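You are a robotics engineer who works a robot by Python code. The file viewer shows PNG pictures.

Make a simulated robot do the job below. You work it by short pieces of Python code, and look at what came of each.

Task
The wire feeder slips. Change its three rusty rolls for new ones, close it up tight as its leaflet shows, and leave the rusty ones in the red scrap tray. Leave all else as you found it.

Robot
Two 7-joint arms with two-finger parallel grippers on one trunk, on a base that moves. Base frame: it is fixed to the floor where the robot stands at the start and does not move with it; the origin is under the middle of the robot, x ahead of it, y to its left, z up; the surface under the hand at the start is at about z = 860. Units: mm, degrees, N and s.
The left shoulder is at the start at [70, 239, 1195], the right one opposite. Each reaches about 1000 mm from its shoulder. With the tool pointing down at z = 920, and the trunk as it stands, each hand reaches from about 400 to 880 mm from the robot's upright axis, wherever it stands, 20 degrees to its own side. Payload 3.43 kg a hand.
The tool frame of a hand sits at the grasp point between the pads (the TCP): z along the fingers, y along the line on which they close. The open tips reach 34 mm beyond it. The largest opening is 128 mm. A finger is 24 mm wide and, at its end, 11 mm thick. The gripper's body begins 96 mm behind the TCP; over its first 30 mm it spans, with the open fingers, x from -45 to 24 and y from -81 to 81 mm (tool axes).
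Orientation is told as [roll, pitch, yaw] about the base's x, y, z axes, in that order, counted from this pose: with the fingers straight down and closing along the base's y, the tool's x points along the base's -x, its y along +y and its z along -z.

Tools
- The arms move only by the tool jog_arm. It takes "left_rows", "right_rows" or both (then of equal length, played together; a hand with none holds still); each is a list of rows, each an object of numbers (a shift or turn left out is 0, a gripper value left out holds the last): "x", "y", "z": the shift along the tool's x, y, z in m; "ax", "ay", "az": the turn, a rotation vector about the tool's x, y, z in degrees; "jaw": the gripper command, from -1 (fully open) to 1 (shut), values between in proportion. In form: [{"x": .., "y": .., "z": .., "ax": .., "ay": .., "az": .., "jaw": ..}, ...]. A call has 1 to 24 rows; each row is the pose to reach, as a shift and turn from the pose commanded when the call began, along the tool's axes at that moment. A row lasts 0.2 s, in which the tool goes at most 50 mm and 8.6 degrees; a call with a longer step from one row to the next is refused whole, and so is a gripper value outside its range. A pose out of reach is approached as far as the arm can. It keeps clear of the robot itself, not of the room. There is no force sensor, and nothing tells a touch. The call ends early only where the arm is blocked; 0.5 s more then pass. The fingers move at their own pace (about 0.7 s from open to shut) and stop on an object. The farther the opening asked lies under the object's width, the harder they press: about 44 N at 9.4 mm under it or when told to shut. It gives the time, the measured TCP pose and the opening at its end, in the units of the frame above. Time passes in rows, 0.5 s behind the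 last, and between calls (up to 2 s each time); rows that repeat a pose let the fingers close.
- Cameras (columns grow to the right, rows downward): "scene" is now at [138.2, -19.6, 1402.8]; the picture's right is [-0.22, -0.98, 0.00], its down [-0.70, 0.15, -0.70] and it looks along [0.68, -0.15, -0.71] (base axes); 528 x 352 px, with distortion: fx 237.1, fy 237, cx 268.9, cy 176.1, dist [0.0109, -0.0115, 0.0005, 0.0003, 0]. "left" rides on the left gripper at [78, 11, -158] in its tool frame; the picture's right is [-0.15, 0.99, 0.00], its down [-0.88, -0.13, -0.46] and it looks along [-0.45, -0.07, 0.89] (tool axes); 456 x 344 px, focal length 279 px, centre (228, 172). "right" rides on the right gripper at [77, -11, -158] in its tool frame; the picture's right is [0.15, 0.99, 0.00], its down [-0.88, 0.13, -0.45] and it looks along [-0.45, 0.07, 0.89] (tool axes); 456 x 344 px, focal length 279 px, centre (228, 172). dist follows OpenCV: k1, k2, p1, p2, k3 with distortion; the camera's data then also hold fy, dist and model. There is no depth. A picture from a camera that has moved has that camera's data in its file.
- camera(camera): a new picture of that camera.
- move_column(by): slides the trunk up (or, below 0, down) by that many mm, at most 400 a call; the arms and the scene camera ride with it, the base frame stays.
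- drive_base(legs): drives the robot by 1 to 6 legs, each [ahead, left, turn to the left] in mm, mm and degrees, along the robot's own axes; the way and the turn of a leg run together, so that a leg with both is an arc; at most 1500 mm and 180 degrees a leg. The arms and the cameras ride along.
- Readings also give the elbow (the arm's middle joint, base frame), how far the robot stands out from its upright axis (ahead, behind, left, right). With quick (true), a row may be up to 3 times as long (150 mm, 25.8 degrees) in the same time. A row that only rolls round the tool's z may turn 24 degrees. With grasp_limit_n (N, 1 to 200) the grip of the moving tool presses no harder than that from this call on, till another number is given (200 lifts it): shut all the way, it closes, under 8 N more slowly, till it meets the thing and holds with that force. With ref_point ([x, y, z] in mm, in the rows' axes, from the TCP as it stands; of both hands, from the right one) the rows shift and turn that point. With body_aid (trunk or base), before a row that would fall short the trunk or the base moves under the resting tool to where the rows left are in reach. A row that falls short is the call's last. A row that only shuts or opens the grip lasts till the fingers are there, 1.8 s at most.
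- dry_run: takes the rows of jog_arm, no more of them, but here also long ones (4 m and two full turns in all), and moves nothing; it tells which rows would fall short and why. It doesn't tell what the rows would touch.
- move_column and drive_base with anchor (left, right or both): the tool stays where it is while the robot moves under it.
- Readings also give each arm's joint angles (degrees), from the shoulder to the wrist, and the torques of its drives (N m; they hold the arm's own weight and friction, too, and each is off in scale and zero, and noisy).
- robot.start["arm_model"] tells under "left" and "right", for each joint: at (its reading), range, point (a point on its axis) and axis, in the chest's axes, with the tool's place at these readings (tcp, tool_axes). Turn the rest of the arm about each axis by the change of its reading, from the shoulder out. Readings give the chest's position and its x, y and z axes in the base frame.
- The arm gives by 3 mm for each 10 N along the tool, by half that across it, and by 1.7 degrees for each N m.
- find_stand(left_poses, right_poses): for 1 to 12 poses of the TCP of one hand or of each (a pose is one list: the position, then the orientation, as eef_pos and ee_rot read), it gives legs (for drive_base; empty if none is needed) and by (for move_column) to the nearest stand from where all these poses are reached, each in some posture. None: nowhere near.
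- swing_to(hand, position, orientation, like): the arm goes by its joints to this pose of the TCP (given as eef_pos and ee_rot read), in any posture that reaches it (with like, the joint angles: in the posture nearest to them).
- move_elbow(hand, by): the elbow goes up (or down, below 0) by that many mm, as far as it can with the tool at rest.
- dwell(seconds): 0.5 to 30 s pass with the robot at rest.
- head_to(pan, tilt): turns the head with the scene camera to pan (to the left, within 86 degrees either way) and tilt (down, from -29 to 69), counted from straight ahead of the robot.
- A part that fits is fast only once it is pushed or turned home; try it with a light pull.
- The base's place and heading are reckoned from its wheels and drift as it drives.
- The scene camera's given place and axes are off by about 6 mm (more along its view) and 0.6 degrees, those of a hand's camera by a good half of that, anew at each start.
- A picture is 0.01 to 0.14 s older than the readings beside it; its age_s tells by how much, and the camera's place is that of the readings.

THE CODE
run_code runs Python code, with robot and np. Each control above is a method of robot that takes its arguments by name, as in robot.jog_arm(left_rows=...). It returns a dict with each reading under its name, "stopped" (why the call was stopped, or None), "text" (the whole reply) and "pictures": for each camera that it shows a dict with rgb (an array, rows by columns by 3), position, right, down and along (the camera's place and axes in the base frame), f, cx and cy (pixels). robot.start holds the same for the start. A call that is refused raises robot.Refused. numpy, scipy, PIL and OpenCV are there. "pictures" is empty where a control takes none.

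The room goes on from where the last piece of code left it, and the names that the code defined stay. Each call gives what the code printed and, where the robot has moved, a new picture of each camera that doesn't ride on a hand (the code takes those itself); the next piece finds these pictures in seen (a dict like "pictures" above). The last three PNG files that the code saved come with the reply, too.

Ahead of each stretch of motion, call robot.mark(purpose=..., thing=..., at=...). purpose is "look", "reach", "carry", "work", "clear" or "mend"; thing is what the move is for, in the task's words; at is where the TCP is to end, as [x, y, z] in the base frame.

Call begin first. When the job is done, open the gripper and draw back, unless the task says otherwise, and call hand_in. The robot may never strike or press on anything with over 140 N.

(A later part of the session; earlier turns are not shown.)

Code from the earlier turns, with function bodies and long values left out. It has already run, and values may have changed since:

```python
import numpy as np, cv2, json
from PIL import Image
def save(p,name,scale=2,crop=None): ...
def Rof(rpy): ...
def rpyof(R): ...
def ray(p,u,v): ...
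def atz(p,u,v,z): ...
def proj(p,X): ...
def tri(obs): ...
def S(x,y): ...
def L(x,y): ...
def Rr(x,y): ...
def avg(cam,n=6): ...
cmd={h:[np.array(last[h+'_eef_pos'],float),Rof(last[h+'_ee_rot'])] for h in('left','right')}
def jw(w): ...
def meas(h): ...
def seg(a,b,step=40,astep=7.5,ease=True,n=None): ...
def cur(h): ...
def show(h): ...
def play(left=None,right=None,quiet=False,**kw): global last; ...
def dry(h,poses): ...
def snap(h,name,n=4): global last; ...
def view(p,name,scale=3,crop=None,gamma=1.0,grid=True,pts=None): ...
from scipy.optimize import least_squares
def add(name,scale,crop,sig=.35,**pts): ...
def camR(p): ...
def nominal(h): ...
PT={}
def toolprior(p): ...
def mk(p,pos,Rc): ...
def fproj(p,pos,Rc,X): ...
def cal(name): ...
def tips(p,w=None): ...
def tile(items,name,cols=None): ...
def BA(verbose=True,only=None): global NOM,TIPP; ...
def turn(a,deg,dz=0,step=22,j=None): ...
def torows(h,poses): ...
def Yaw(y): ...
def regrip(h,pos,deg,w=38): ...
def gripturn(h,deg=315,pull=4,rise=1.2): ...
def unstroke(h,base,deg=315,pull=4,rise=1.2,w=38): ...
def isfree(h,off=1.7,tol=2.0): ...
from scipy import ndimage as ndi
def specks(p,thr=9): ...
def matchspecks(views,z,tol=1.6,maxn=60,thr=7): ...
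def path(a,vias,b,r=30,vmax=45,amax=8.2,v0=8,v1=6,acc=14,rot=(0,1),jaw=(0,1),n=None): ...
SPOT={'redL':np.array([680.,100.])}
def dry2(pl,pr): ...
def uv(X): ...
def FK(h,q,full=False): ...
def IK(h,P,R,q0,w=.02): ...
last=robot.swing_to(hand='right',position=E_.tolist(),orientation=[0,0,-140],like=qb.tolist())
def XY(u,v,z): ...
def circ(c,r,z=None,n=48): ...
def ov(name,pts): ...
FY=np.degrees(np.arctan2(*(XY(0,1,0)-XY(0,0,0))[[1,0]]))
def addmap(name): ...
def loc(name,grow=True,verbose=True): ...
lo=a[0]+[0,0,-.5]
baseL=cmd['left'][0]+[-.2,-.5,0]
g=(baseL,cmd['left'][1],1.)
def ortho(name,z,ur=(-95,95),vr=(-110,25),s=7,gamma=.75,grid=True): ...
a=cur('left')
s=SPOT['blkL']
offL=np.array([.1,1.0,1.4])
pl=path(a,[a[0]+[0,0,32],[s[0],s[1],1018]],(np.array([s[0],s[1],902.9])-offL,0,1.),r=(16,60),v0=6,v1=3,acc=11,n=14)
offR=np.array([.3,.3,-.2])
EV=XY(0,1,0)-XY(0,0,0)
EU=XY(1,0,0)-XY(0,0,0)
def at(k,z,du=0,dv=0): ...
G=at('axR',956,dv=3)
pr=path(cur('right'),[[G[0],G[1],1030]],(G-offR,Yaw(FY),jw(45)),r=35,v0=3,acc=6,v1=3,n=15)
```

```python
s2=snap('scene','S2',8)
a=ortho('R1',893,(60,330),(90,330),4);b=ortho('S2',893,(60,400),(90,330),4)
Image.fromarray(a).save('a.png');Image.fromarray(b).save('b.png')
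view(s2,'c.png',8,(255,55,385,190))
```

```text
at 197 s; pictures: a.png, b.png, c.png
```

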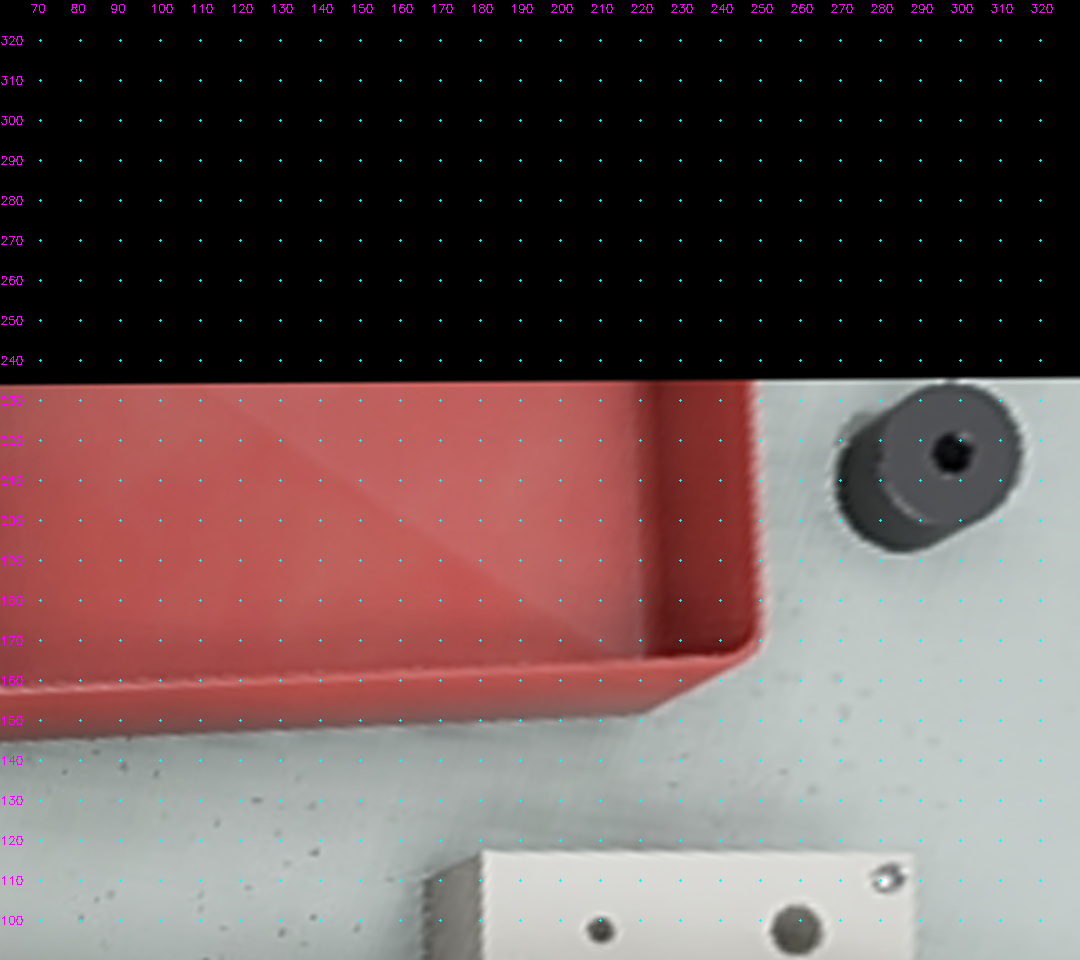

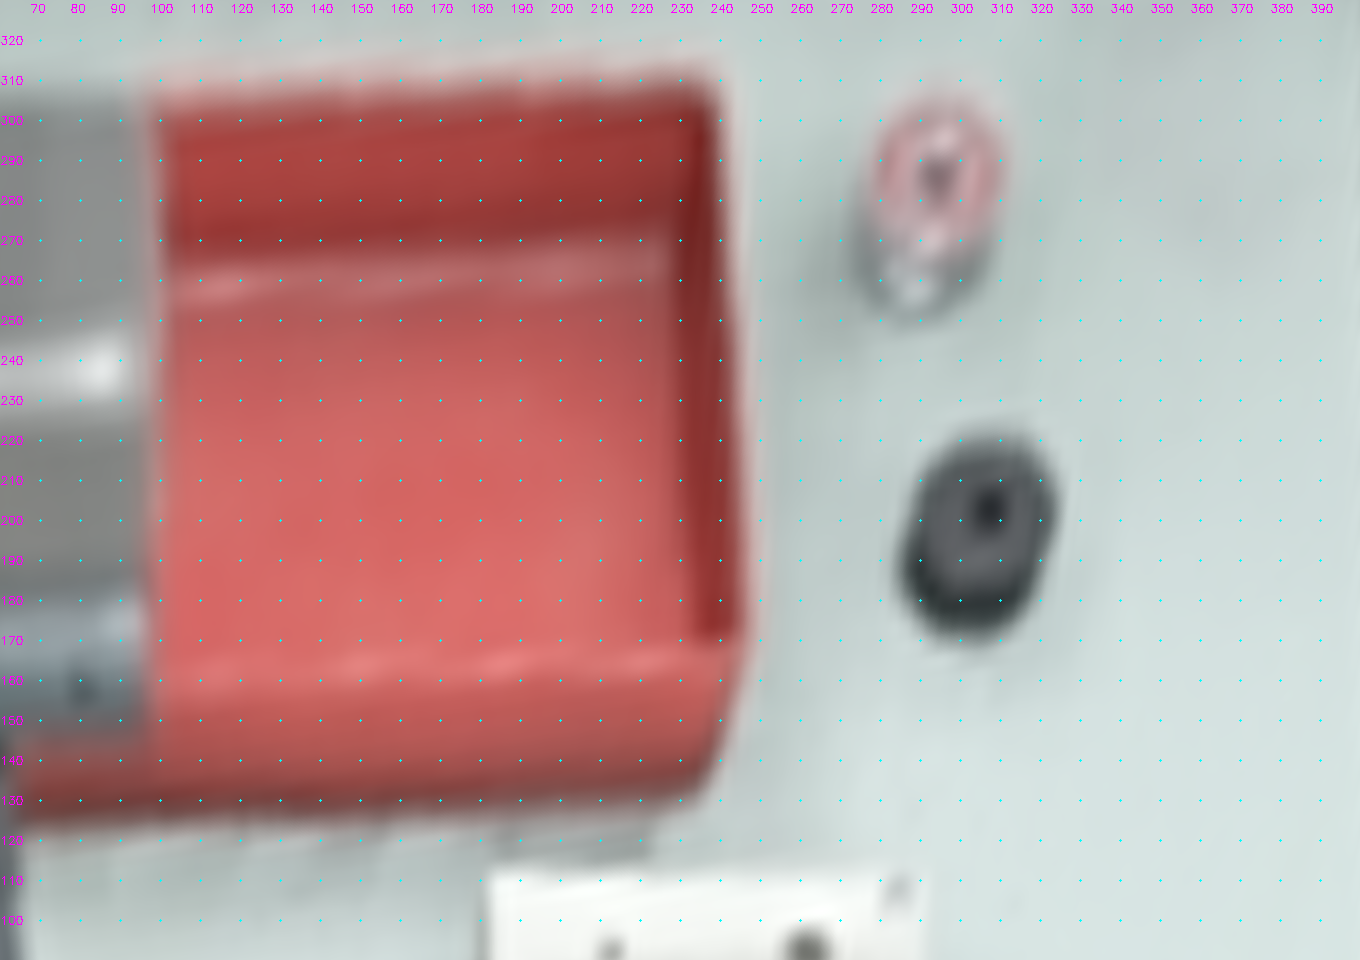

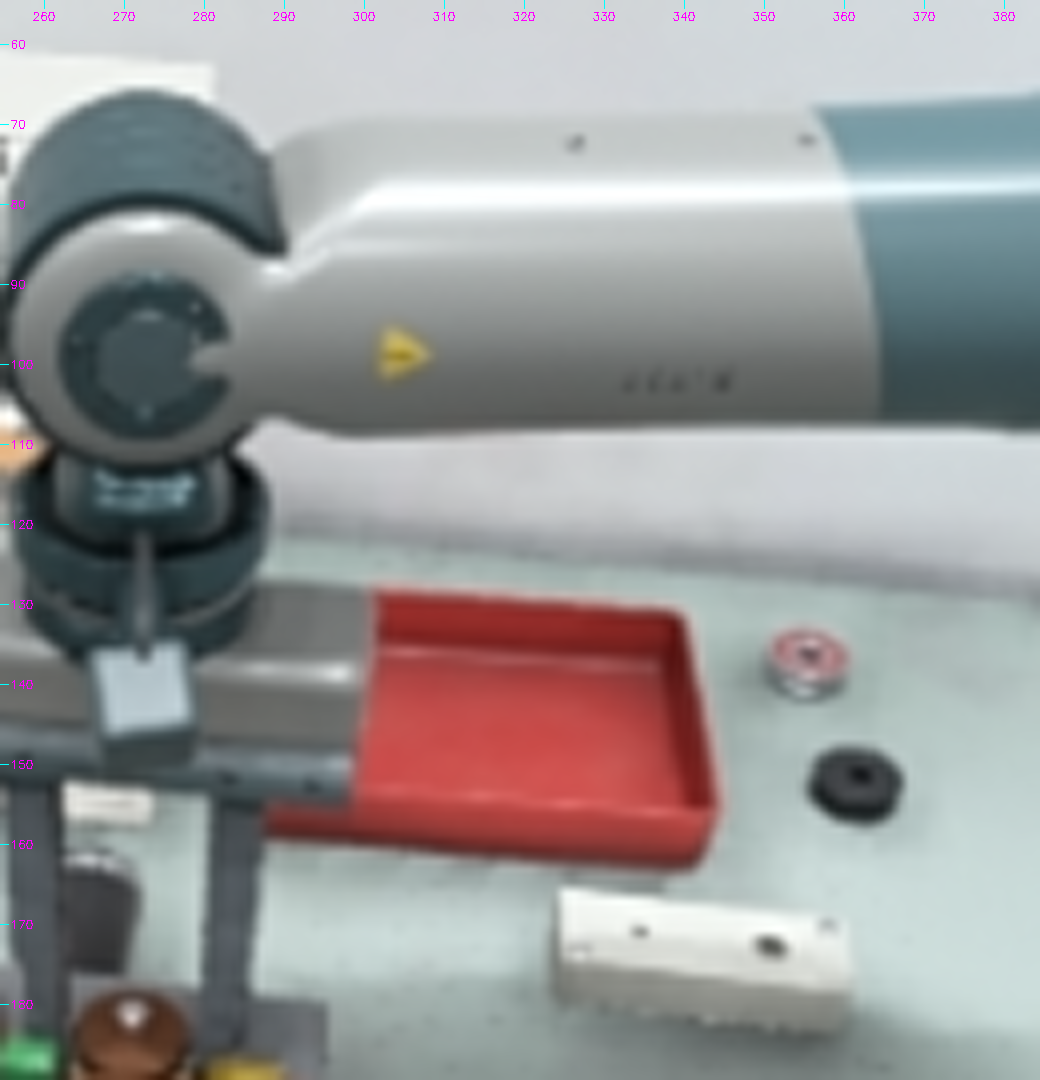

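```python
c=cal('S2')
print('wall',uv(atz(c,360,126.5,860)),uv(atz(c,300,122.5,860)),'newR',uv(atz(c,255+807.5/8-.5,55+654.5/8-.5,874)),'newP',uv(atz(c,255+859.5/8-.5,55+775.5/8-.5,874)),uv(PT['newP']))
a=cur('left');lo=a[0]+[0,0,-.6];BLKL_CMD=lo.copy()
nl=PT['newL'];offL=np.array([.4,1.3,1.7])
pl=[(lo,a[1],jw(42))]*2+path((lo,a[1],jw(42)),[lo+[0,0,55]],(np.array([nl[0],nl[1],950])-offL,-9,jw(52)),r=30,rot=(.3,1),jaw=(.4,1),n=7)
p,R,j=cur('right');p=p+.4*EU
pr=[(p,R,1.)]*3+path((p,R,1.),[],(p+[0,0,32],0,1.),v0=3,acc=3,v1=7)
robot.mark(purpose='carry',thing='rusty pressure roll',at=XY(150,262,901).round().tolist())
if dry2(pl,pr):
    play(left=pl,right=pr,grasp_limit_n=30)
    snap('left','L14');c=loc('L14');view(c,'l.png',6,(150,50,310,200),gamma=1,pts=ov('L14',[circ(nl,19.2,874.3),circ(nl,5.4,874.3,16)]))
    snap('right','R11');c=loc('R11');view(c,'r.png',5,(90,20,370,240),gamma=.8)
```

```text
wall [330.7 404.6 860. ] [ 89.8 394.5 860. ] newR [300.7 313.3 874. ] newP [314.7 226.5 874. ] [318.  228.6 873.9]
every row is in reach
left t 200.6 pos [597.0, 186.9, 950.1] rot [0.0, -0.1, -109.4] w 51.8 cmd [598.  186.6 948.3] [   0.     0.  -109.5] q [108.8, 34.7, -118.4, 104.6, -79.0, 69.5, 134.7] tq [24.08, -1.13, 8.64, -2.0, 0.06, -0.05, 0.07] stop None
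right t 200.6 pos [556.6, -121.3, 987.8] rot [-0.1, 0.2, -21.3] w 38.2 cmd [ 556.  -122.2  988.2] [  0.    0.  -21.5] q [93.8, 32.6, -90.0, 110.2, -86.3, 90.9, -81.2] tq [26.02, 1.32, 8.49, -0.58, -0.08, -0.05, 0.04] stop None
L14 specks 75 / 78 pts 0 corr [ 0.78  0.34 -0.51  0.04  0.03 -0.02] tcp [597.74 188.28 949.1 ] rpy [-2.000e-02 -2.000e-02 -1.094e+02] tcp-cmd [-0.23  1.69  0.8 ]
R11 specks 101 / 102 pts 0 corr [ 0.28 -0.12  0.46  0.12 -0.03 -0.06] tcp [ 556.39 -120.97  988.64] rpy [ -0.23   0.2  -21.18] tcp-cmd [0.34 1.2  0.44]
at 201 s; pictures: scene, l.png, r.png
```

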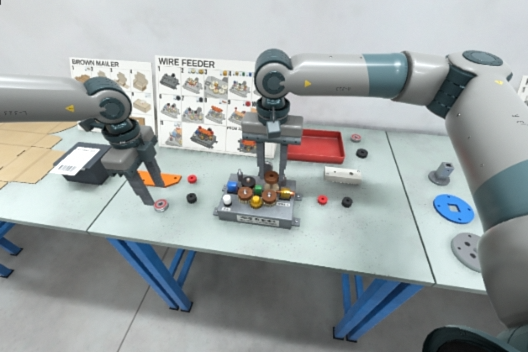

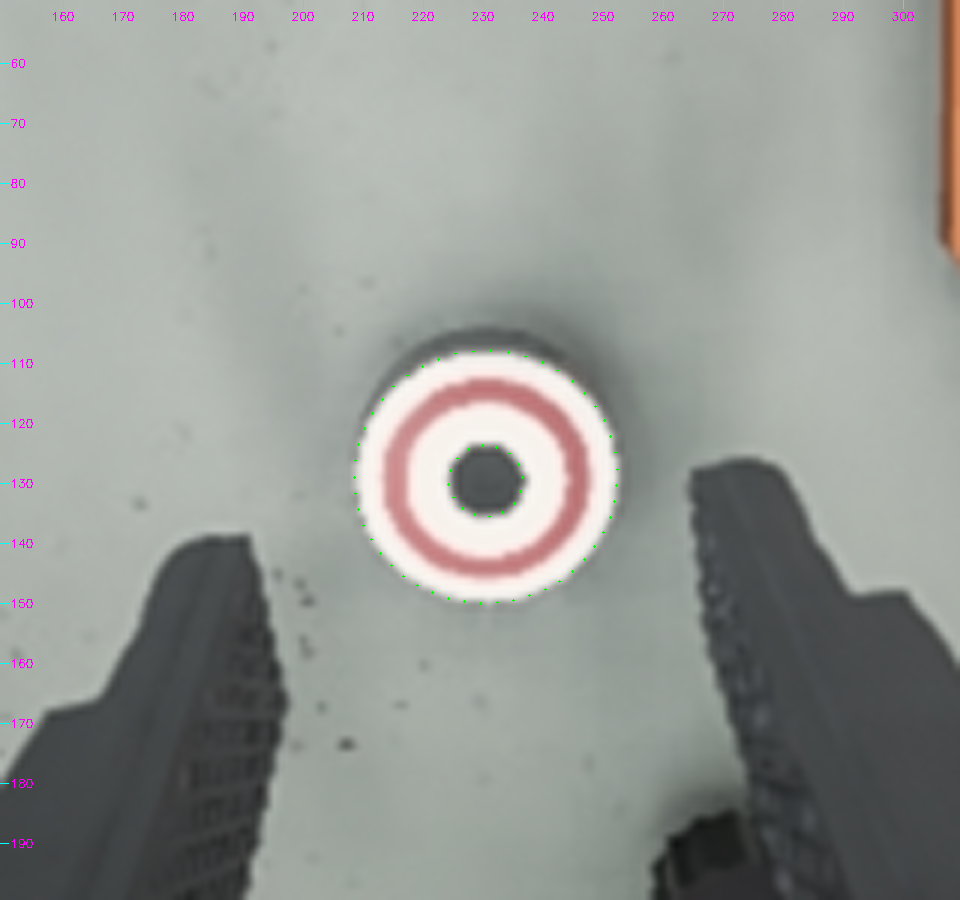

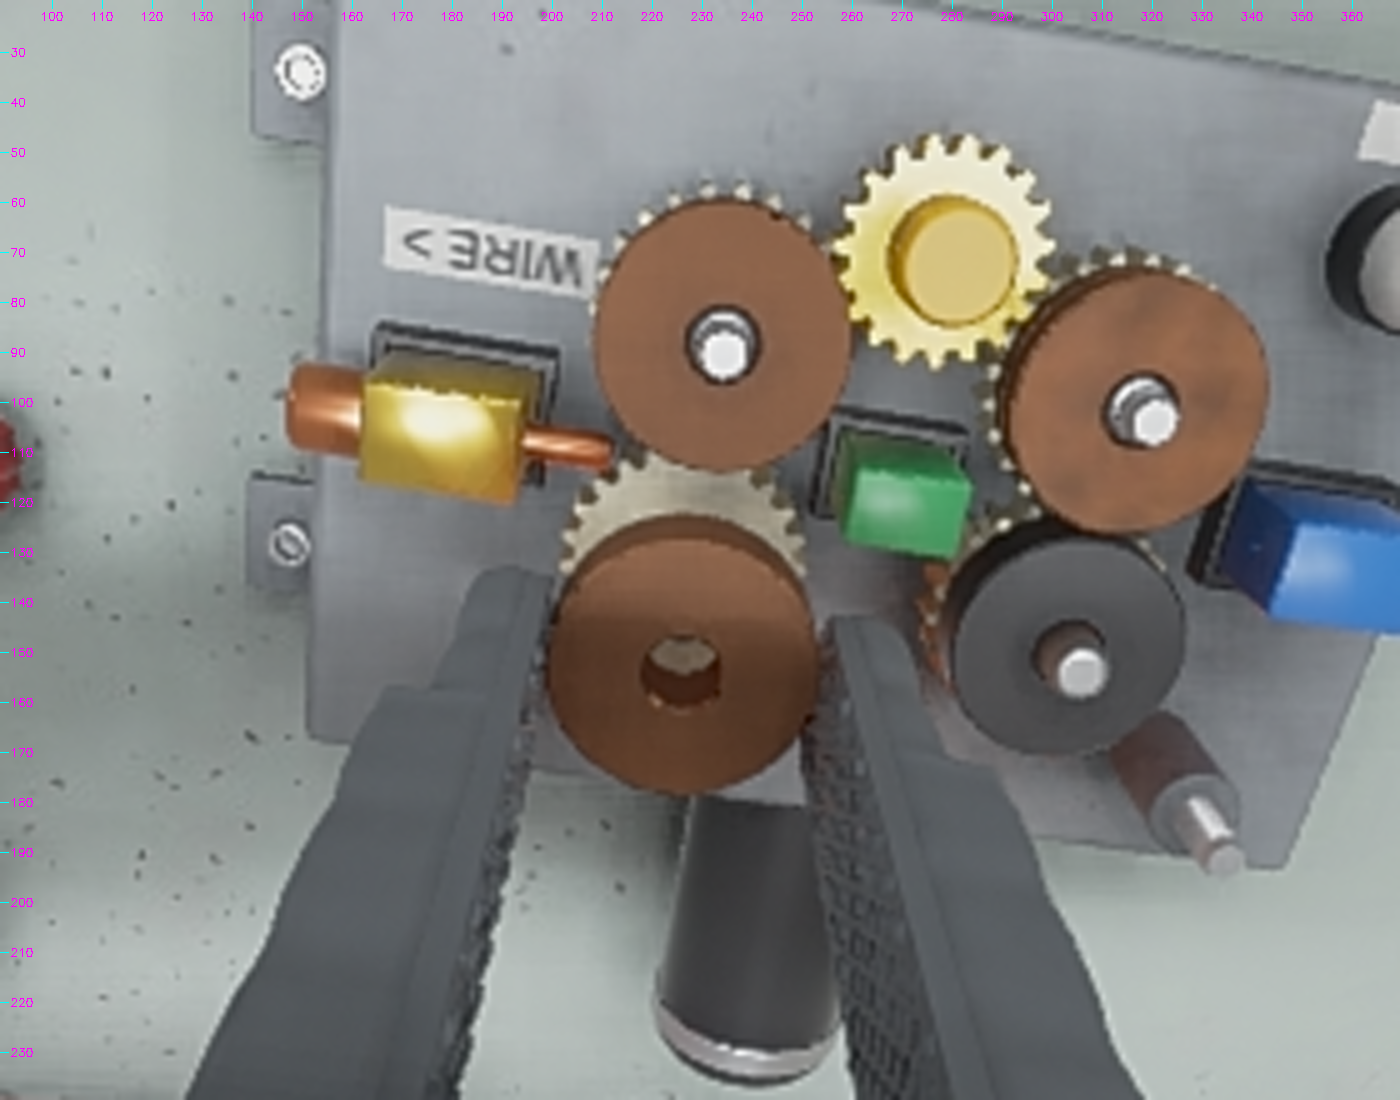

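```python
a=cur('right');T=XY(155,262,901.8)
pr=path(a,[XY(130,110,1003),XY(155,262,985)],(T,0,1.),r=(70,55),v0=14,v1=4,acc=14)
G=np.array([nl[0],nl[1],898.3]);offL=np.array([-.1,1.7,1.1])
pl=path(cur('left'),[],(G-offL,0,jw(48)),v0=5,acc=5,v1=3,n=7)
print(len(pr))
if dry2(pl,pr):
    play(left=pl,right=pr)
    snap('left','L15');c=loc('L15');view(c,'l.png',6,(150,70,310,220),gamma=1,pts=ov('L15',[circ(nl,19.2,874.3),circ(nl,5.4,874.3,16)]))
    snap('right','R12');c=loc('R12',grow=False);view(c,'r.png',2.5,gamma=.8)
```

```text
12
every row is in reach
left t 203.3 pos [598.8, 186.7, 899.8] rot [-0.2, -0.2, -109.4] w 48.5 cmd [598.5 186.2 897.2] [   0.     0.  -109.5] q [104.8, 33.7, -120.7, 103.6, -82.6, 65.6, 135.7] tq [23.05, -0.79, 8.63, -1.57, 0.14, -0.03, 0.02] stop None
right t 203.3 pos [776.8, -339.9, 903.1] rot [-0.1, 0.0, -21.8] w 38.2 cmd [ 776.6 -340.3  901.8] [  0.    0.  -21.5] q [86.3, 32.1, -91.2, 54.8, -90.9, 85.4, -135.6] tq [30.98, 1.48, 6.23, -0.15, -0.09, -0.08, -0.02] stop None
L15 specks 47 / 55 pts 0 corr [ 0.34 -0.32 -0.55  0.06  0.03 -0.  ] tcp [598.83 187.28 898.67] rpy [-2.2000e-01 -1.0000e-01 -1.0938e+02] tcp-cmd [0.36 1.08 1.47]
R12 specks 0 / 21 pts 0 corr [0. 0. 0. 0. 0. 0.] tcp [ 776.73 -339.88  902.54] rpy [-9.000e-02 -1.000e-02 -2.174e+01] tcp-cmd [0.14 0.42 0.74]
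at 203 s; pictures: scene, l.png, r.png
```

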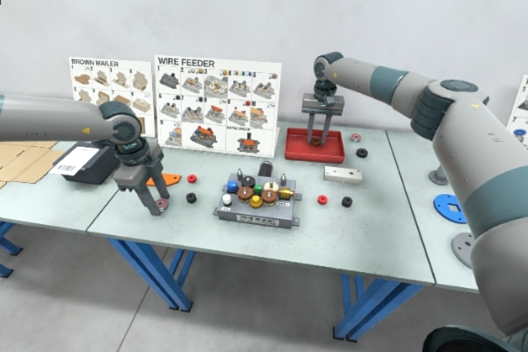

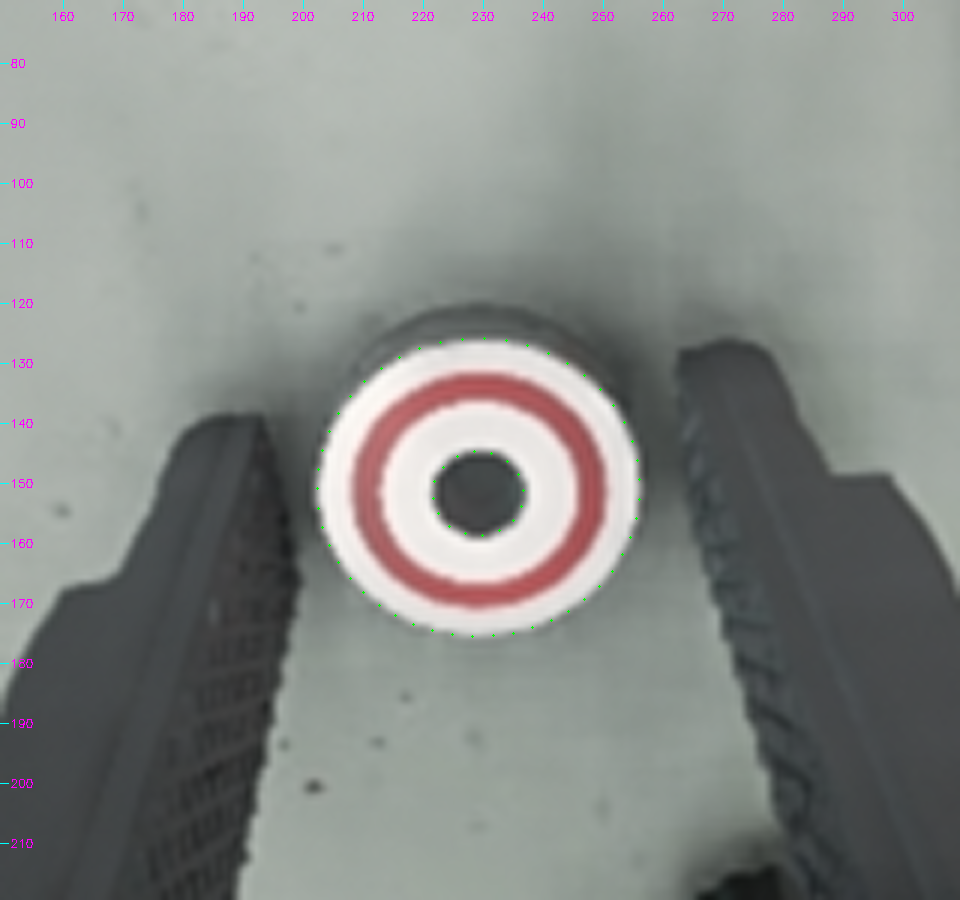

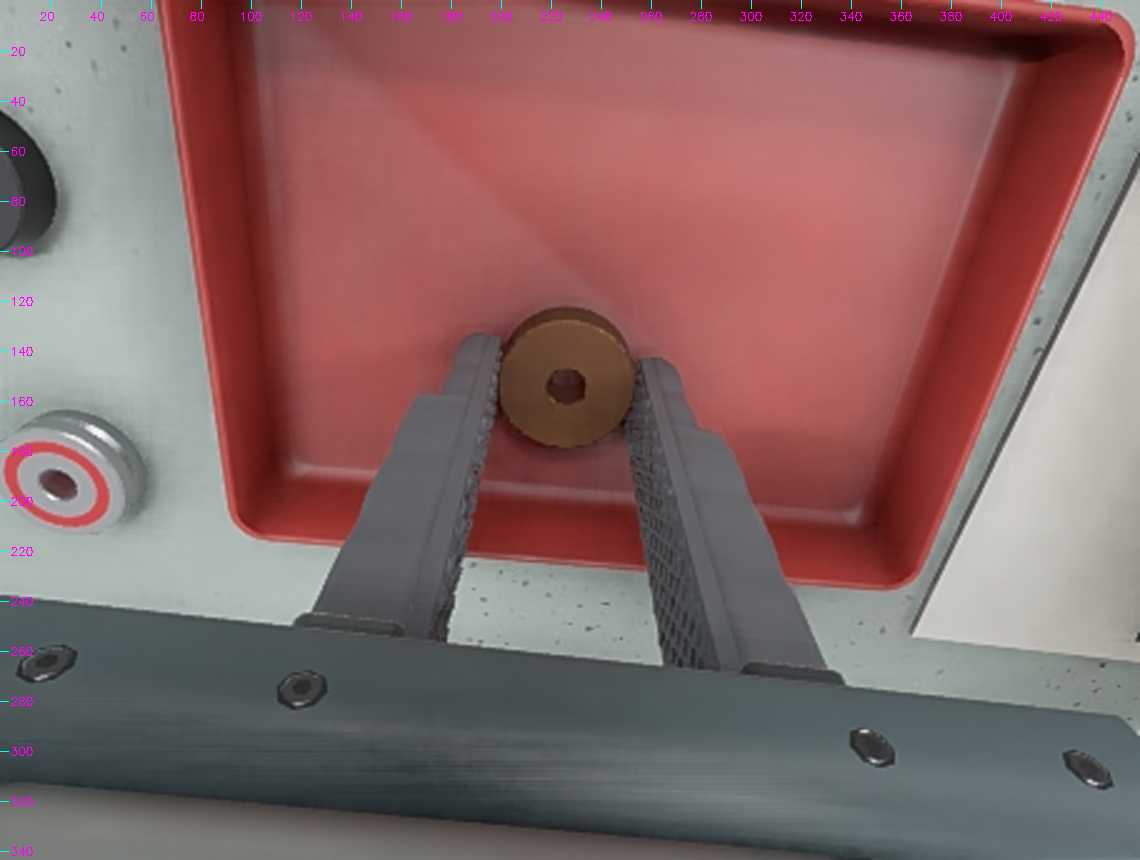

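```python
a=cur('right');lo=a[0]+[0,0,-1.5];offR=np.array([.3,.8,0])
G=at('blkR',956)
pr=[(lo,a[1],1.),(lo,a[1],jw(48)),(lo,a[1],jw(48))]
pr+=path((lo,a[1],jw(48)),[lo+[0,0,85],XY(135,110,1015),at('blkR',1020)],(G-offR,-84,jw(43)),r=(45,70,32),v0=12,v1=3,acc=9,rot=(.2,.88),n=18)
p,R,j=cur('left');p=p+[-.3,.3,0]
pl=[(p,R,1.)]*4+path((p,R,1.),[p+[0,0,75]],(np.array([585,135,1010.]),0,1.),r=50,v0=6,acc=8)
print(len(pr))
robot.mark(purpose='reach',thing='right rusty drive roll',at=G.round(1).tolist())
if dry2(pl,pr):
    play(left=pl,right=pr,grasp_limit_n=30)
    snap('left','L16');c=loc('L16');view(c,'l.png',6,(150,70,310,220),gamma=1)
    snap('right','R13');c=loc('R13');view(c,'r.png',5,(90,20,370,240),gamma=.8,pts=ov('R13',[circ(PT['blkR'],19.2,932.4),PT['axR']]))
    print(uv(c['tcp']))
```

```text
21
every row is in reach
left t 208.1 pos [585.3, 135.1, 1011.6] rot [-0.2, -0.2, -109.4] w 38.4 cmd [ 585.  135. 1010.] [   0.     0.  -109.5] q [114.1, 29.6, -115.0, 104.6, -72.3, 73.3, 138.4] tq [23.66, -0.79, 8.89, -3.36, 0.03, 0.0, 0.01] stop None
right t 208.1 pos [516.3, -106.3, 955.6] rot [-0.3, -0.3, -105.4] w 43.6 cmd [ 516.3 -106.5  956. ] [   0.     0.  -105.5] q [93.8, 31.8, -94.4, 117.1, -88.2, 86.5, 10.4] tq [24.58, 1.64, 7.91, -0.16, -0.19, -0.17, 0.01] stop None
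L16 specks 91 / 94 pts 0 corr [ 0.32  0.29 -0.09 -0.03  0.03 -0.  ] tcp [ 585.51  135.96 1011.71] rpy [-1.5000e-01 -9.0000e-02 -1.0938e+02] tcp-cmd [0.51 0.96 1.71]
R13 specks 83 / 86 pts 0 corr [ 0.27  0.15  0.15 -0.03  0.03 -0.08] tcp [ 516.77 -105.98  956.33] rpy [  -0.21   -0.21 -105.3 ] tcp-cmd [0.49 0.56 0.33]
[ 32.2 -65.6 956.3]
at 208 s; pictures: scene, l.png, r.png
```

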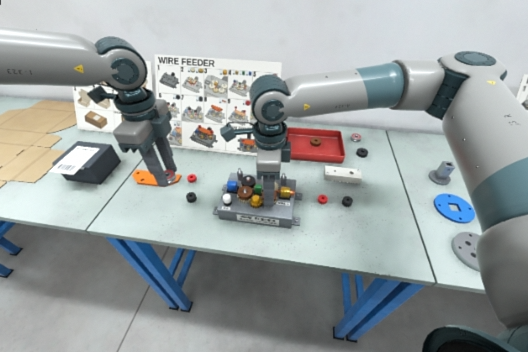

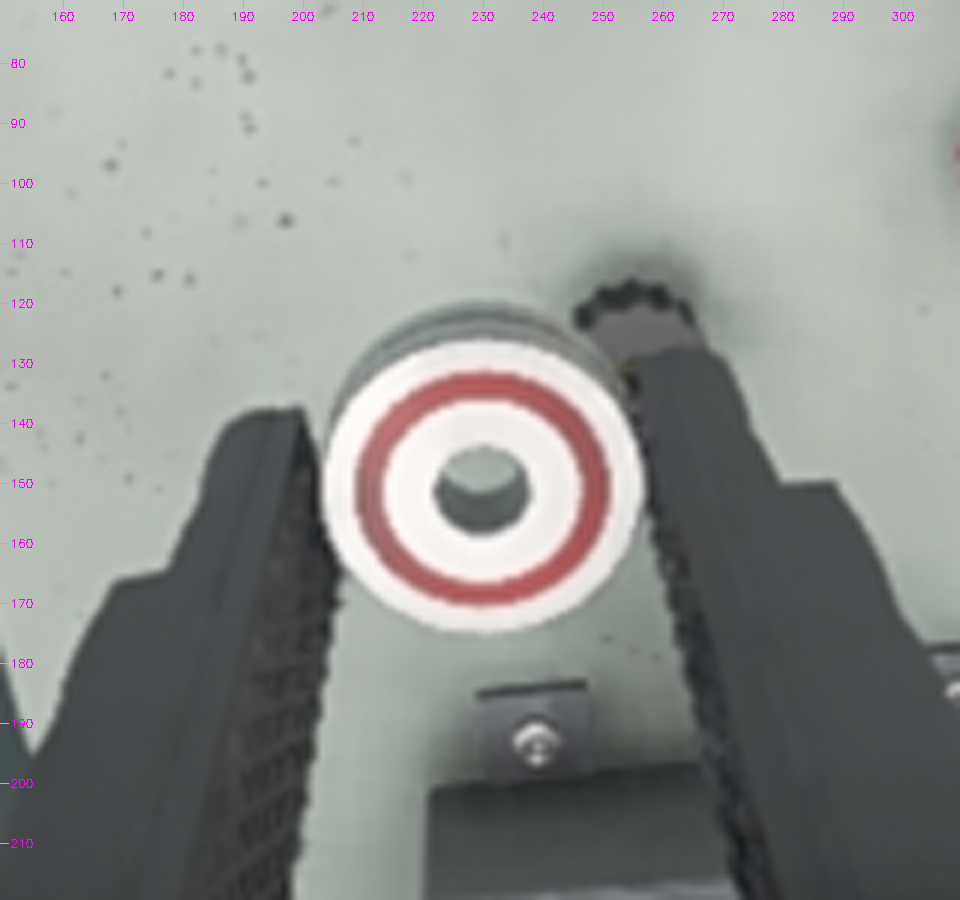

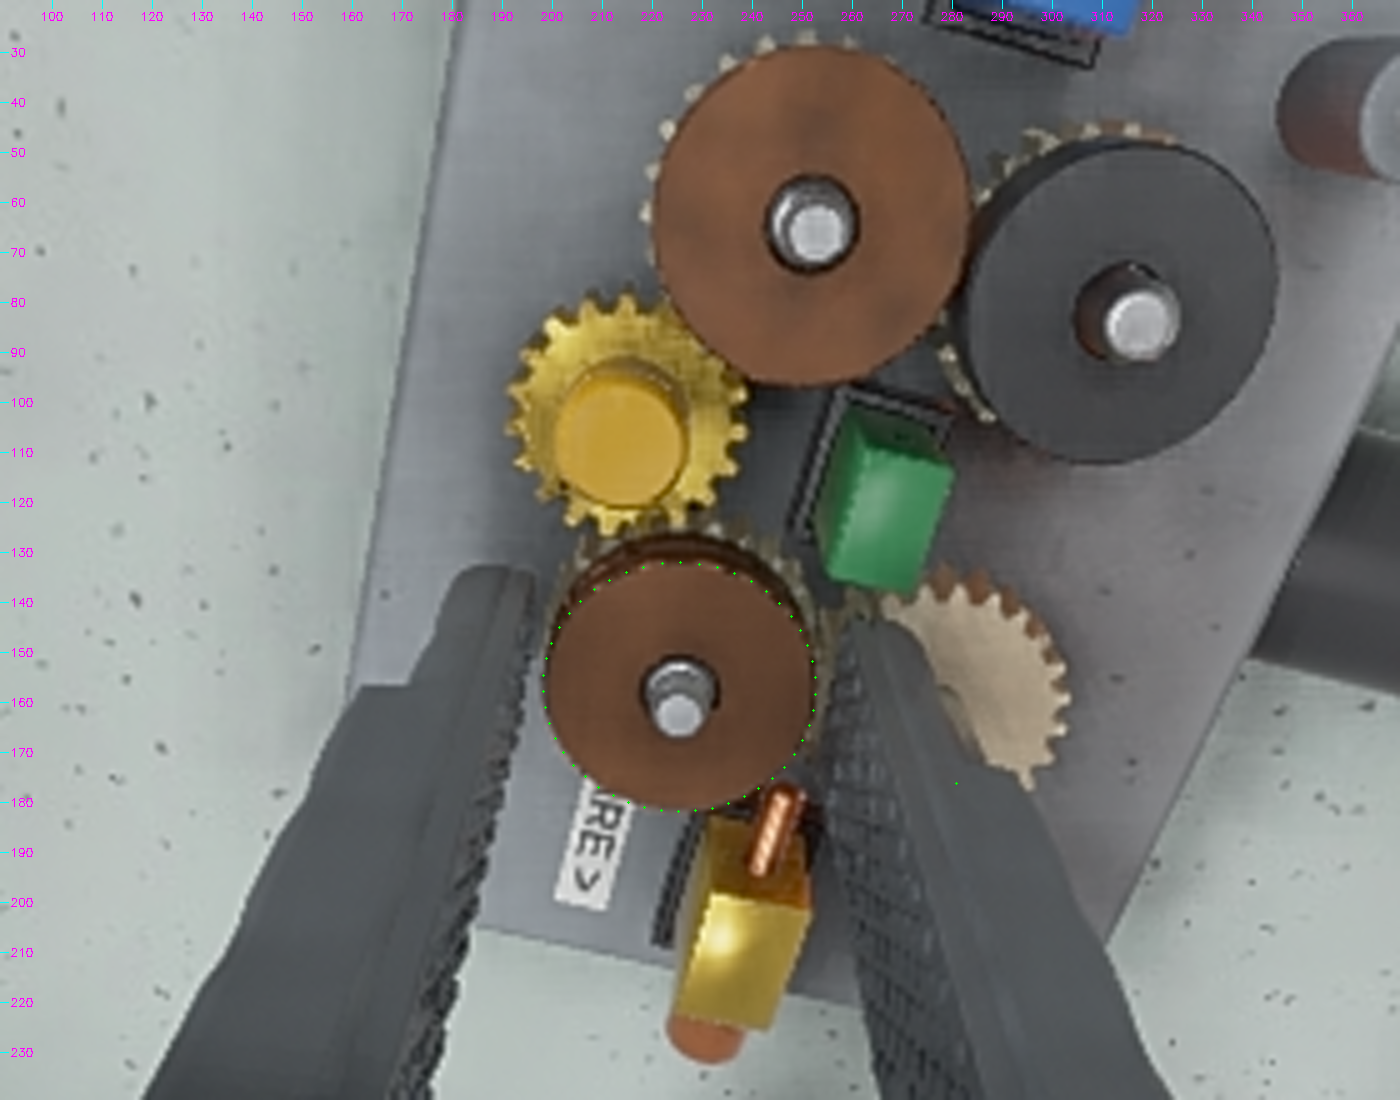

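```python
def fitc(c,C,r,ax=None,band=1.6,sign=0,ch=None,n=72,iters=3):
    C=np.array(C,float);ax=np.eye(3)[:,:2] if ax is None else ax
    g=(c['rgb'].mean(2) if ch is None else c['rgb']@np.array(ch,float)).astype(np.float32)
    th=np.linspace(0,2*np.pi,n,endpoint=False);D=np.stack([np.cos(th),np.sin(th)],1)
    for it in range(iters):
        rr=np.linspace(r-band,r+band,41)
        X=C+(D[:,None,:]*rr[None,:,None]).reshape(-1,2)@ax.T
        px=fproj(c,c['position'],camR(c),X)
        I=ndi.map_coordinates(g,[px[:,1],px[:,0]],order=3,mode='nearest').reshape(n,-1)
        G=np.gradient(ndi.gaussian_filter1d(I,2,axis=1,mode='nearest'),axis=1);G=np.abs(G) if sign==0 else np.clip(sign*G,0,None)
        w=G.max(1);Gw=np.clip(G-.6*w[:,None],0,None);e=(Gw*rr).sum(1)/(Gw.sum(1)+1e-9);w=np.minimum(w/np.median(w),1)*(w>1e-6)
        s=least_squares(lambda x:w*(e-x[2]-D@x[:2]),[0,0,r],loss='soft_l1',f_scale=.15)
        C=C+ax@s.x[:2];r=s.x[2]
    return C,r,np.median(np.abs(s.fun))
def inhand(name,z,r,guess=(0,0),**kw):
    c=cal(name);C,rr,e=fitc(c,c['tcp']+c['R']@np.array([guess[0],guess[1],z]),r,c['R'][:,:2],**kw)
    o=c['R'].T@(C-c['tcp']);print(name,'in hand',o.round(2),'r',round(rr,2),'err',round(e,2));return o
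o=inhand('L16',24.4,5.4,sign=1);inhand('L16',24.4,19.2,sign=-1);inhand('L16',24.4,14.8,sign=1,band=1.2,ch=[0,.5,.5])
inhand('L15',24.4,5.4,sign=1);inhand('L15',24.4,19.2,sign=-1)
for k,n in(('blkR','R13'),('blkL','R13'),('blkR','R10'),('blkL','R10'),('blkR','L10'),('axR','L10'),('axR','R10')):
    C,r,e=fitc(cal(n),at(k,932.4),19.2,ch=[1,0,-1],sign=-1);print(k,n,(C-at(k,932.4)).round(2),round(r,2),round(e,2))
p,R,j=cur('right');p=p-.3*EV
robot.mark(purpose='carry',thing='right rusty drive roll',at=XY(200,212,901).round().tolist())
play(right=[(p,R,1.)]*3+path((p,R,1.),[],(p+[0,0,34],0,1.),v0=3,acc=3,v1=7),grasp_limit_n=30)
snap('right','R14');c=loc('R14');view(c,'r.png',5,(90,20,370,240),gamma=.8)
```

```text
L16 in hand [ 7.90e-01 -2.00e-02  2.44e+01] r 5.73 err 0.04
L16 in hand [ 0.59 -0.1  24.4 ] r 18.96 err 0.12
L16 in hand [ 0.52 -0.05 24.4 ] r 15.16 err 0.06
L15 in hand [ 0.4  -0.43 24.4 ] r 5.56 err 0.06
L15 in hand [ 0.48 -0.47 24.4 ] r 19.02 err 0.05
blkR R13 [0.1  0.27 0.  ] 19.18 0.17
blkL R13 [-0.    0.03  0.  ] 19.32 0.07
blkR R10 [-0.57  0.2   0.  ] 19.39 0.1
blkL R10 [-0.18 -0.11  0.  ] 19.34 0.11
blkR L10 [-0.01  0.08  0.  ] 19.16 0.06
axR L10 [-0.24  0.14  0.  ] 19.25 0.06
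axR R10 [-0.4  0.1  0. ] 19.3 0.1
right t 210.5 pos [515.6, -105.6, 989.4] rot [0.2, -0.1, -105.5] w 38.1 cmd [ 516.  -106.4  990. ] [   0.     0.  -105.5] q [96.5, 31.8, -92.3, 117.1, -85.0, 88.7, 10.5] tq [25.85, 0.63, 8.48, -1.17, 0.01, -0.03, 0.03] stop None
R14 specks 87 / 88 pts 0 corr [ 0.44  0.33 -0.2   0.03 -0.03 -0.1 ] tcp [ 516.27 -105.47  989.51] rpy [   0.18   -0.2  -105.31] tcp-cmd [ 0.26  0.96 -0.49]
at 211 s; pictures: scene, r.png
```

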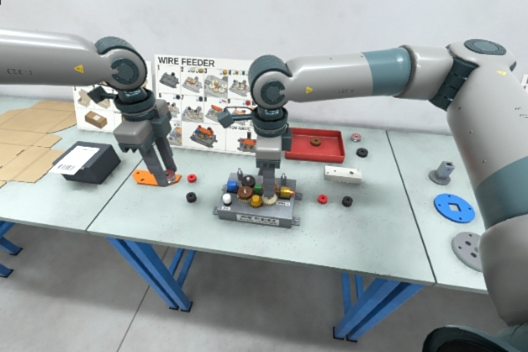

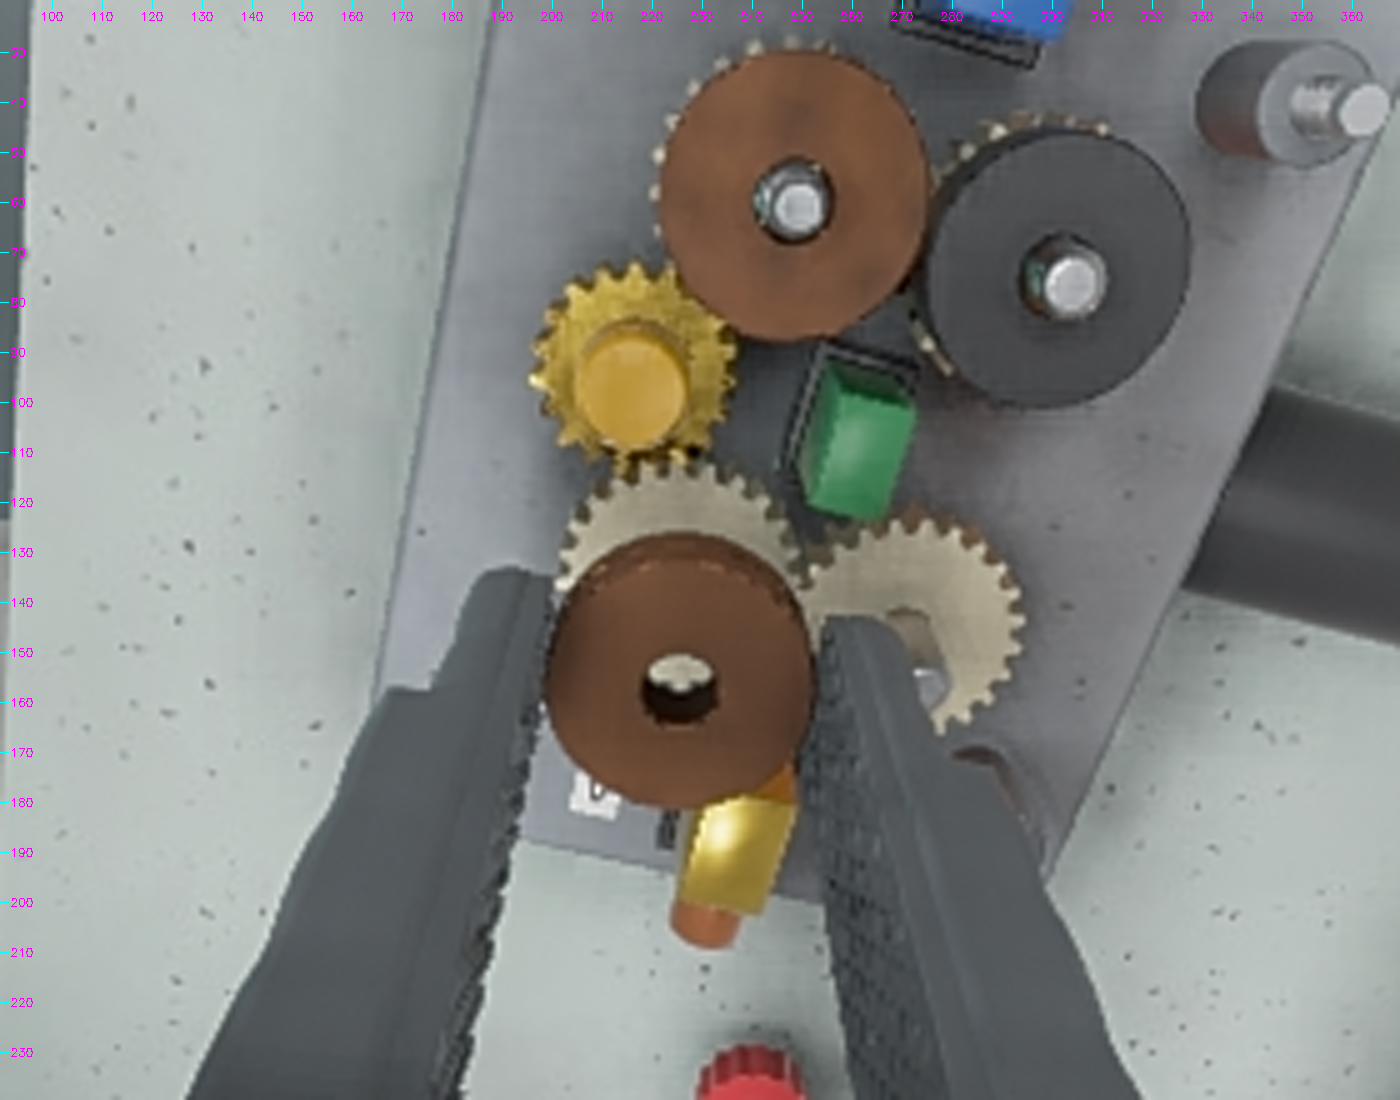

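```python
a=cur('right');T=XY(200,212,900.8)
pr=path(a,[XY(75,-20,1012),XY(200,212,995)],(T,0,1.),r=(50,70),v0=14,v1=4,acc=14)
oL=np.array([.6,-.05,0]);Rl=Yaw(-106.5);offL=np.array([.2,.7,1.4])
G=at('blkR',985)-Rl@oL
al=cur('left')
pl=[al]*2+path(al,[G+[0,0,30]],(G-offL,Rl,1.),r=40,v0=5,acc=10,v1=3,n=12)
print(len(pr),len(pl))
if dry2(pl,pr):
    play(left=pl,right=pr)
    snap('left','L17',6);c=loc('L17');view(c,'l.png',5,(90,20,370,240),gamma=.9,pts=proj(c,[PT[n] for n in('axL','axR','yel','gFL','gFR')]))
    o=inhand('L17',24.4,15.1,sign=1,band=1.2,ch=[0,.5,.5]);o[2]=38.4
    print('roll bottom - shaft',c['tcp']+c['R']@o-at('blkR',941))
    snap('right','R15');c=loc('R15',grow=False);view(c,'r.png',2.5,gamma=.8)
```

```text
12 14
every row is in reach
left t 214.1 pos [516.3, -107.9, 984.8] rot [0.3, -0.1, -106.4] w 38.4 cmd [ 516.3 -107.   983.6] [   0.     0.  -106.5] q [110.9, 0.4, -110.7, 97.0, -70.7, 68.1, 162.8] tq [23.98, 4.39, 8.18, -3.72, 0.13, 0.02, -0.01] stop None
right t 214.1 pos [714.4, -364.7, 901.9] rot [0.1, 0.0, -105.4] w 38.1 cmd [ 713.6 -363.8  900.8] [   0.     0.  -105.5] q [87.4, 42.9, -94.1, 73.7, -90.4, 83.8, -43.7] tq [25.05, 1.07, 6.63, -0.29, -0.02, -0.61, 0.01] stop None
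L17 specks 64 / 66 pts 0 corr [ 0.68 -0.44 -0.08  0.01 -0.04  0.17] tcp [ 516.29 -107.33  984.58] rpy [   0.26   -0.13 -106.57] tcp-cmd [ 0.02 -0.3   0.98]
L17 in hand [ 0.54 -0.04 24.4 ] r 15.17 err 0.04
roll bottom - shaft [-0.04260366 -1.1975654   5.17537659]
R15 specks 25 / 53 pts 0 corr [0.07 0.08 0.25 0.02 0.   0.02] tcp [ 714.16 -364.97  902.73] rpy [   0.     -0.   -105.38] tcp-cmd [ 0.58 -1.13  1.93]
at 214 s; pictures: scene, l.png, r.png
```

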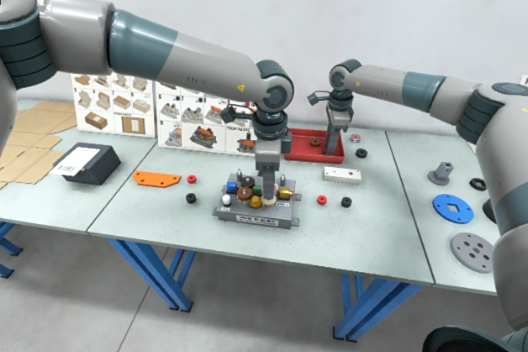

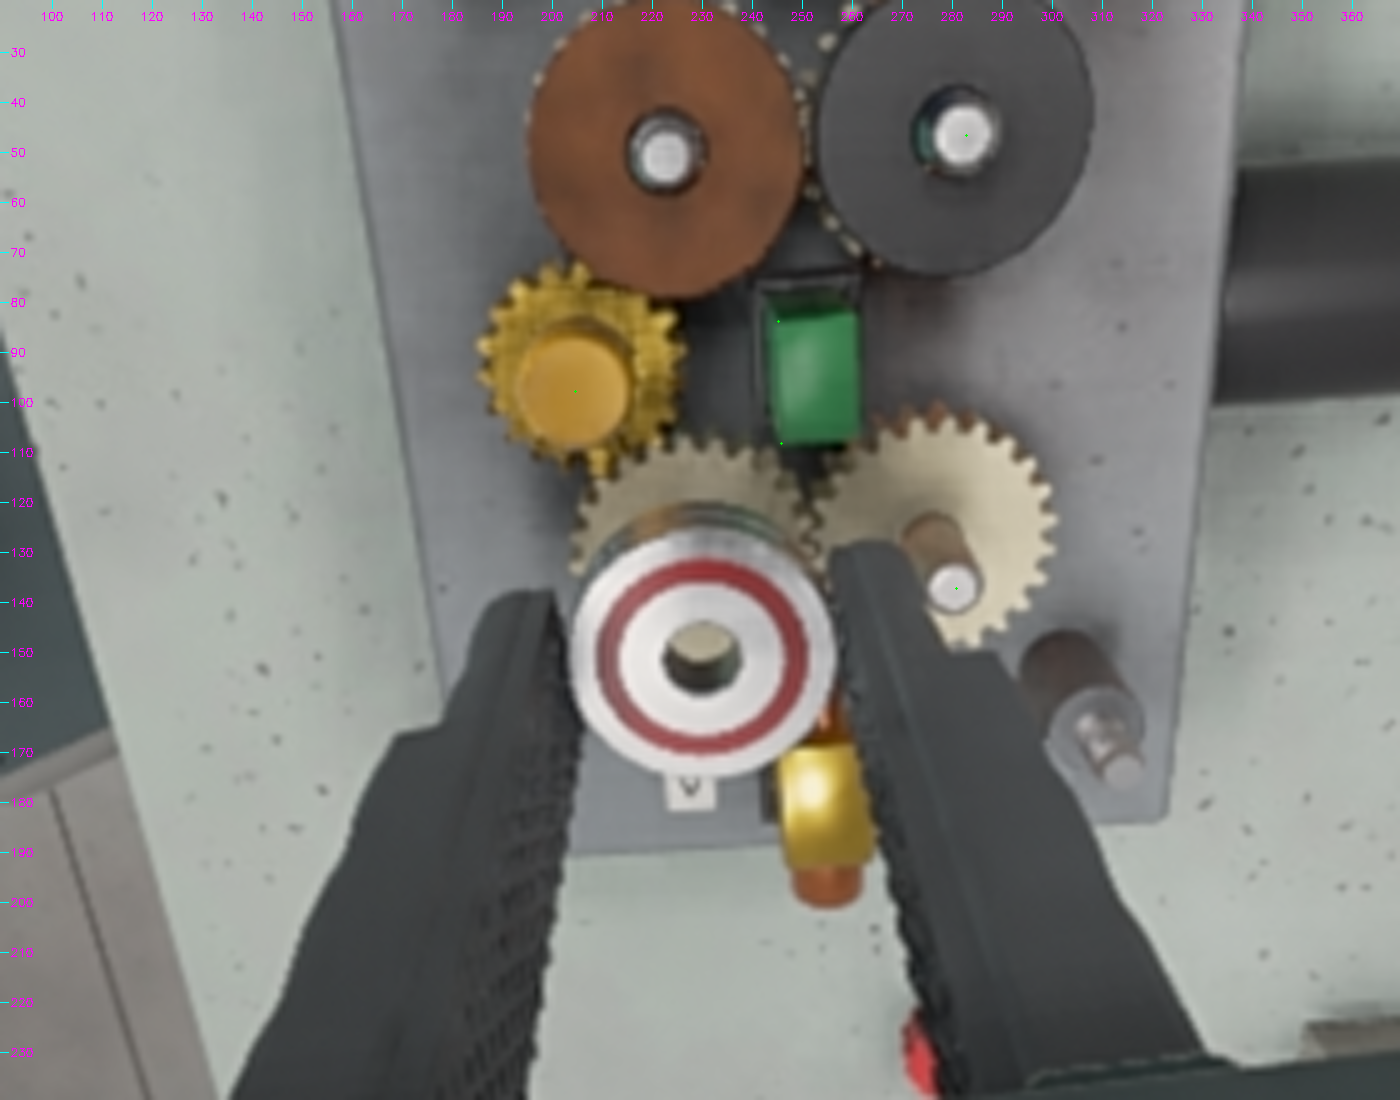

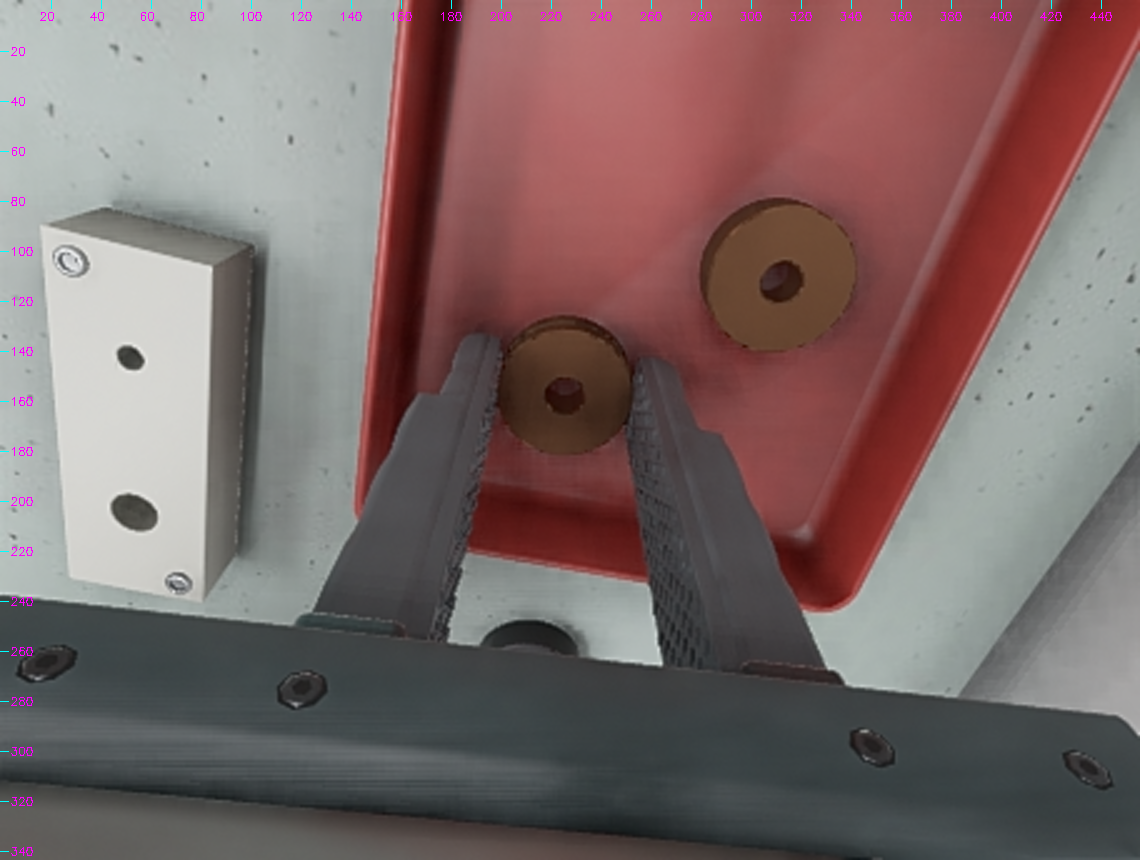

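```python
a=cur('right');lo=a[0]+[0,0,1]
pr=[(lo,a[1],jw(48))]*2+path((lo,a[1],jw(48)),[lo+[0,0,90]],(XY(200,90,1020),0,jw(43)),r=50,v0=12,acc=12)
p,R,j=cur('left');p=p+[0,1.1,0]
pl=[(p+[0,0,-1],R,j)]+path((p+[0,0,-1],R,j),[],(np.array([p[0],p[1],963.]),0,1.),v0=2,acc=1.5,v1=3,vmax=4)
robot.mark(purpose='carry',thing='new drive roll',at=at('blkR',957).round(1).tolist())
play(left=pl,right=pr)
snap('left','L18');c=loc('L18');o=inhand('L18',24.4,15.1,sign=1,band=1.2,ch=[0,.5,.5]);o[2]=38.4
print('roll bottom - shaft',c['tcp']+c['R']@o-at('blkR',918.4))
view(c,'l.png',5,(130,60,330,220),gamma=.9)
```

```text
left t 217.4 pos [516.7, -105.9, 965.5] rot [0.2, -0.2, -106.3] w 38.4 cmd [ 516.3 -105.9  963. ] [   0.     0.  -106.5] q [109.6, 0.2, -111.8, 97.3, -72.2, 66.9, 163.5] tq [23.81, 4.15, 8.64, -2.91, -0.01, -0.06, 0.06] stop None
right t 217.4 pos [599.1, -319.3, 1019.1] rot [-0.1, 0.0, -105.3] w 43.1 cmd [ 600.1 -319.1 1020. ] [   0.     0.  -105.5] q [98.4, 51.8, -91.8, 102.4, -84.0, 93.6, -24.0] tq [23.1, -0.78, 8.31, -0.68, -0.17, -0.13, 0.06] stop None
L18 specks 64 / 67 pts 0 corr [-0.04 -0.8  -0.24  0.03 -0.01 -0.01] tcp [ 516.69 -105.96  964.05] rpy [   0.12   -0.13 -106.29] tcp-cmd [ 0.43 -0.03  1.05]
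L18 in hand [ 0.54 -0.04 24.4 ] r 15.17 err 0.05
roll bottom - shaft [0.2702527  0.2011663  7.24992636]
at 217 s; pictures: scene, l.png
```

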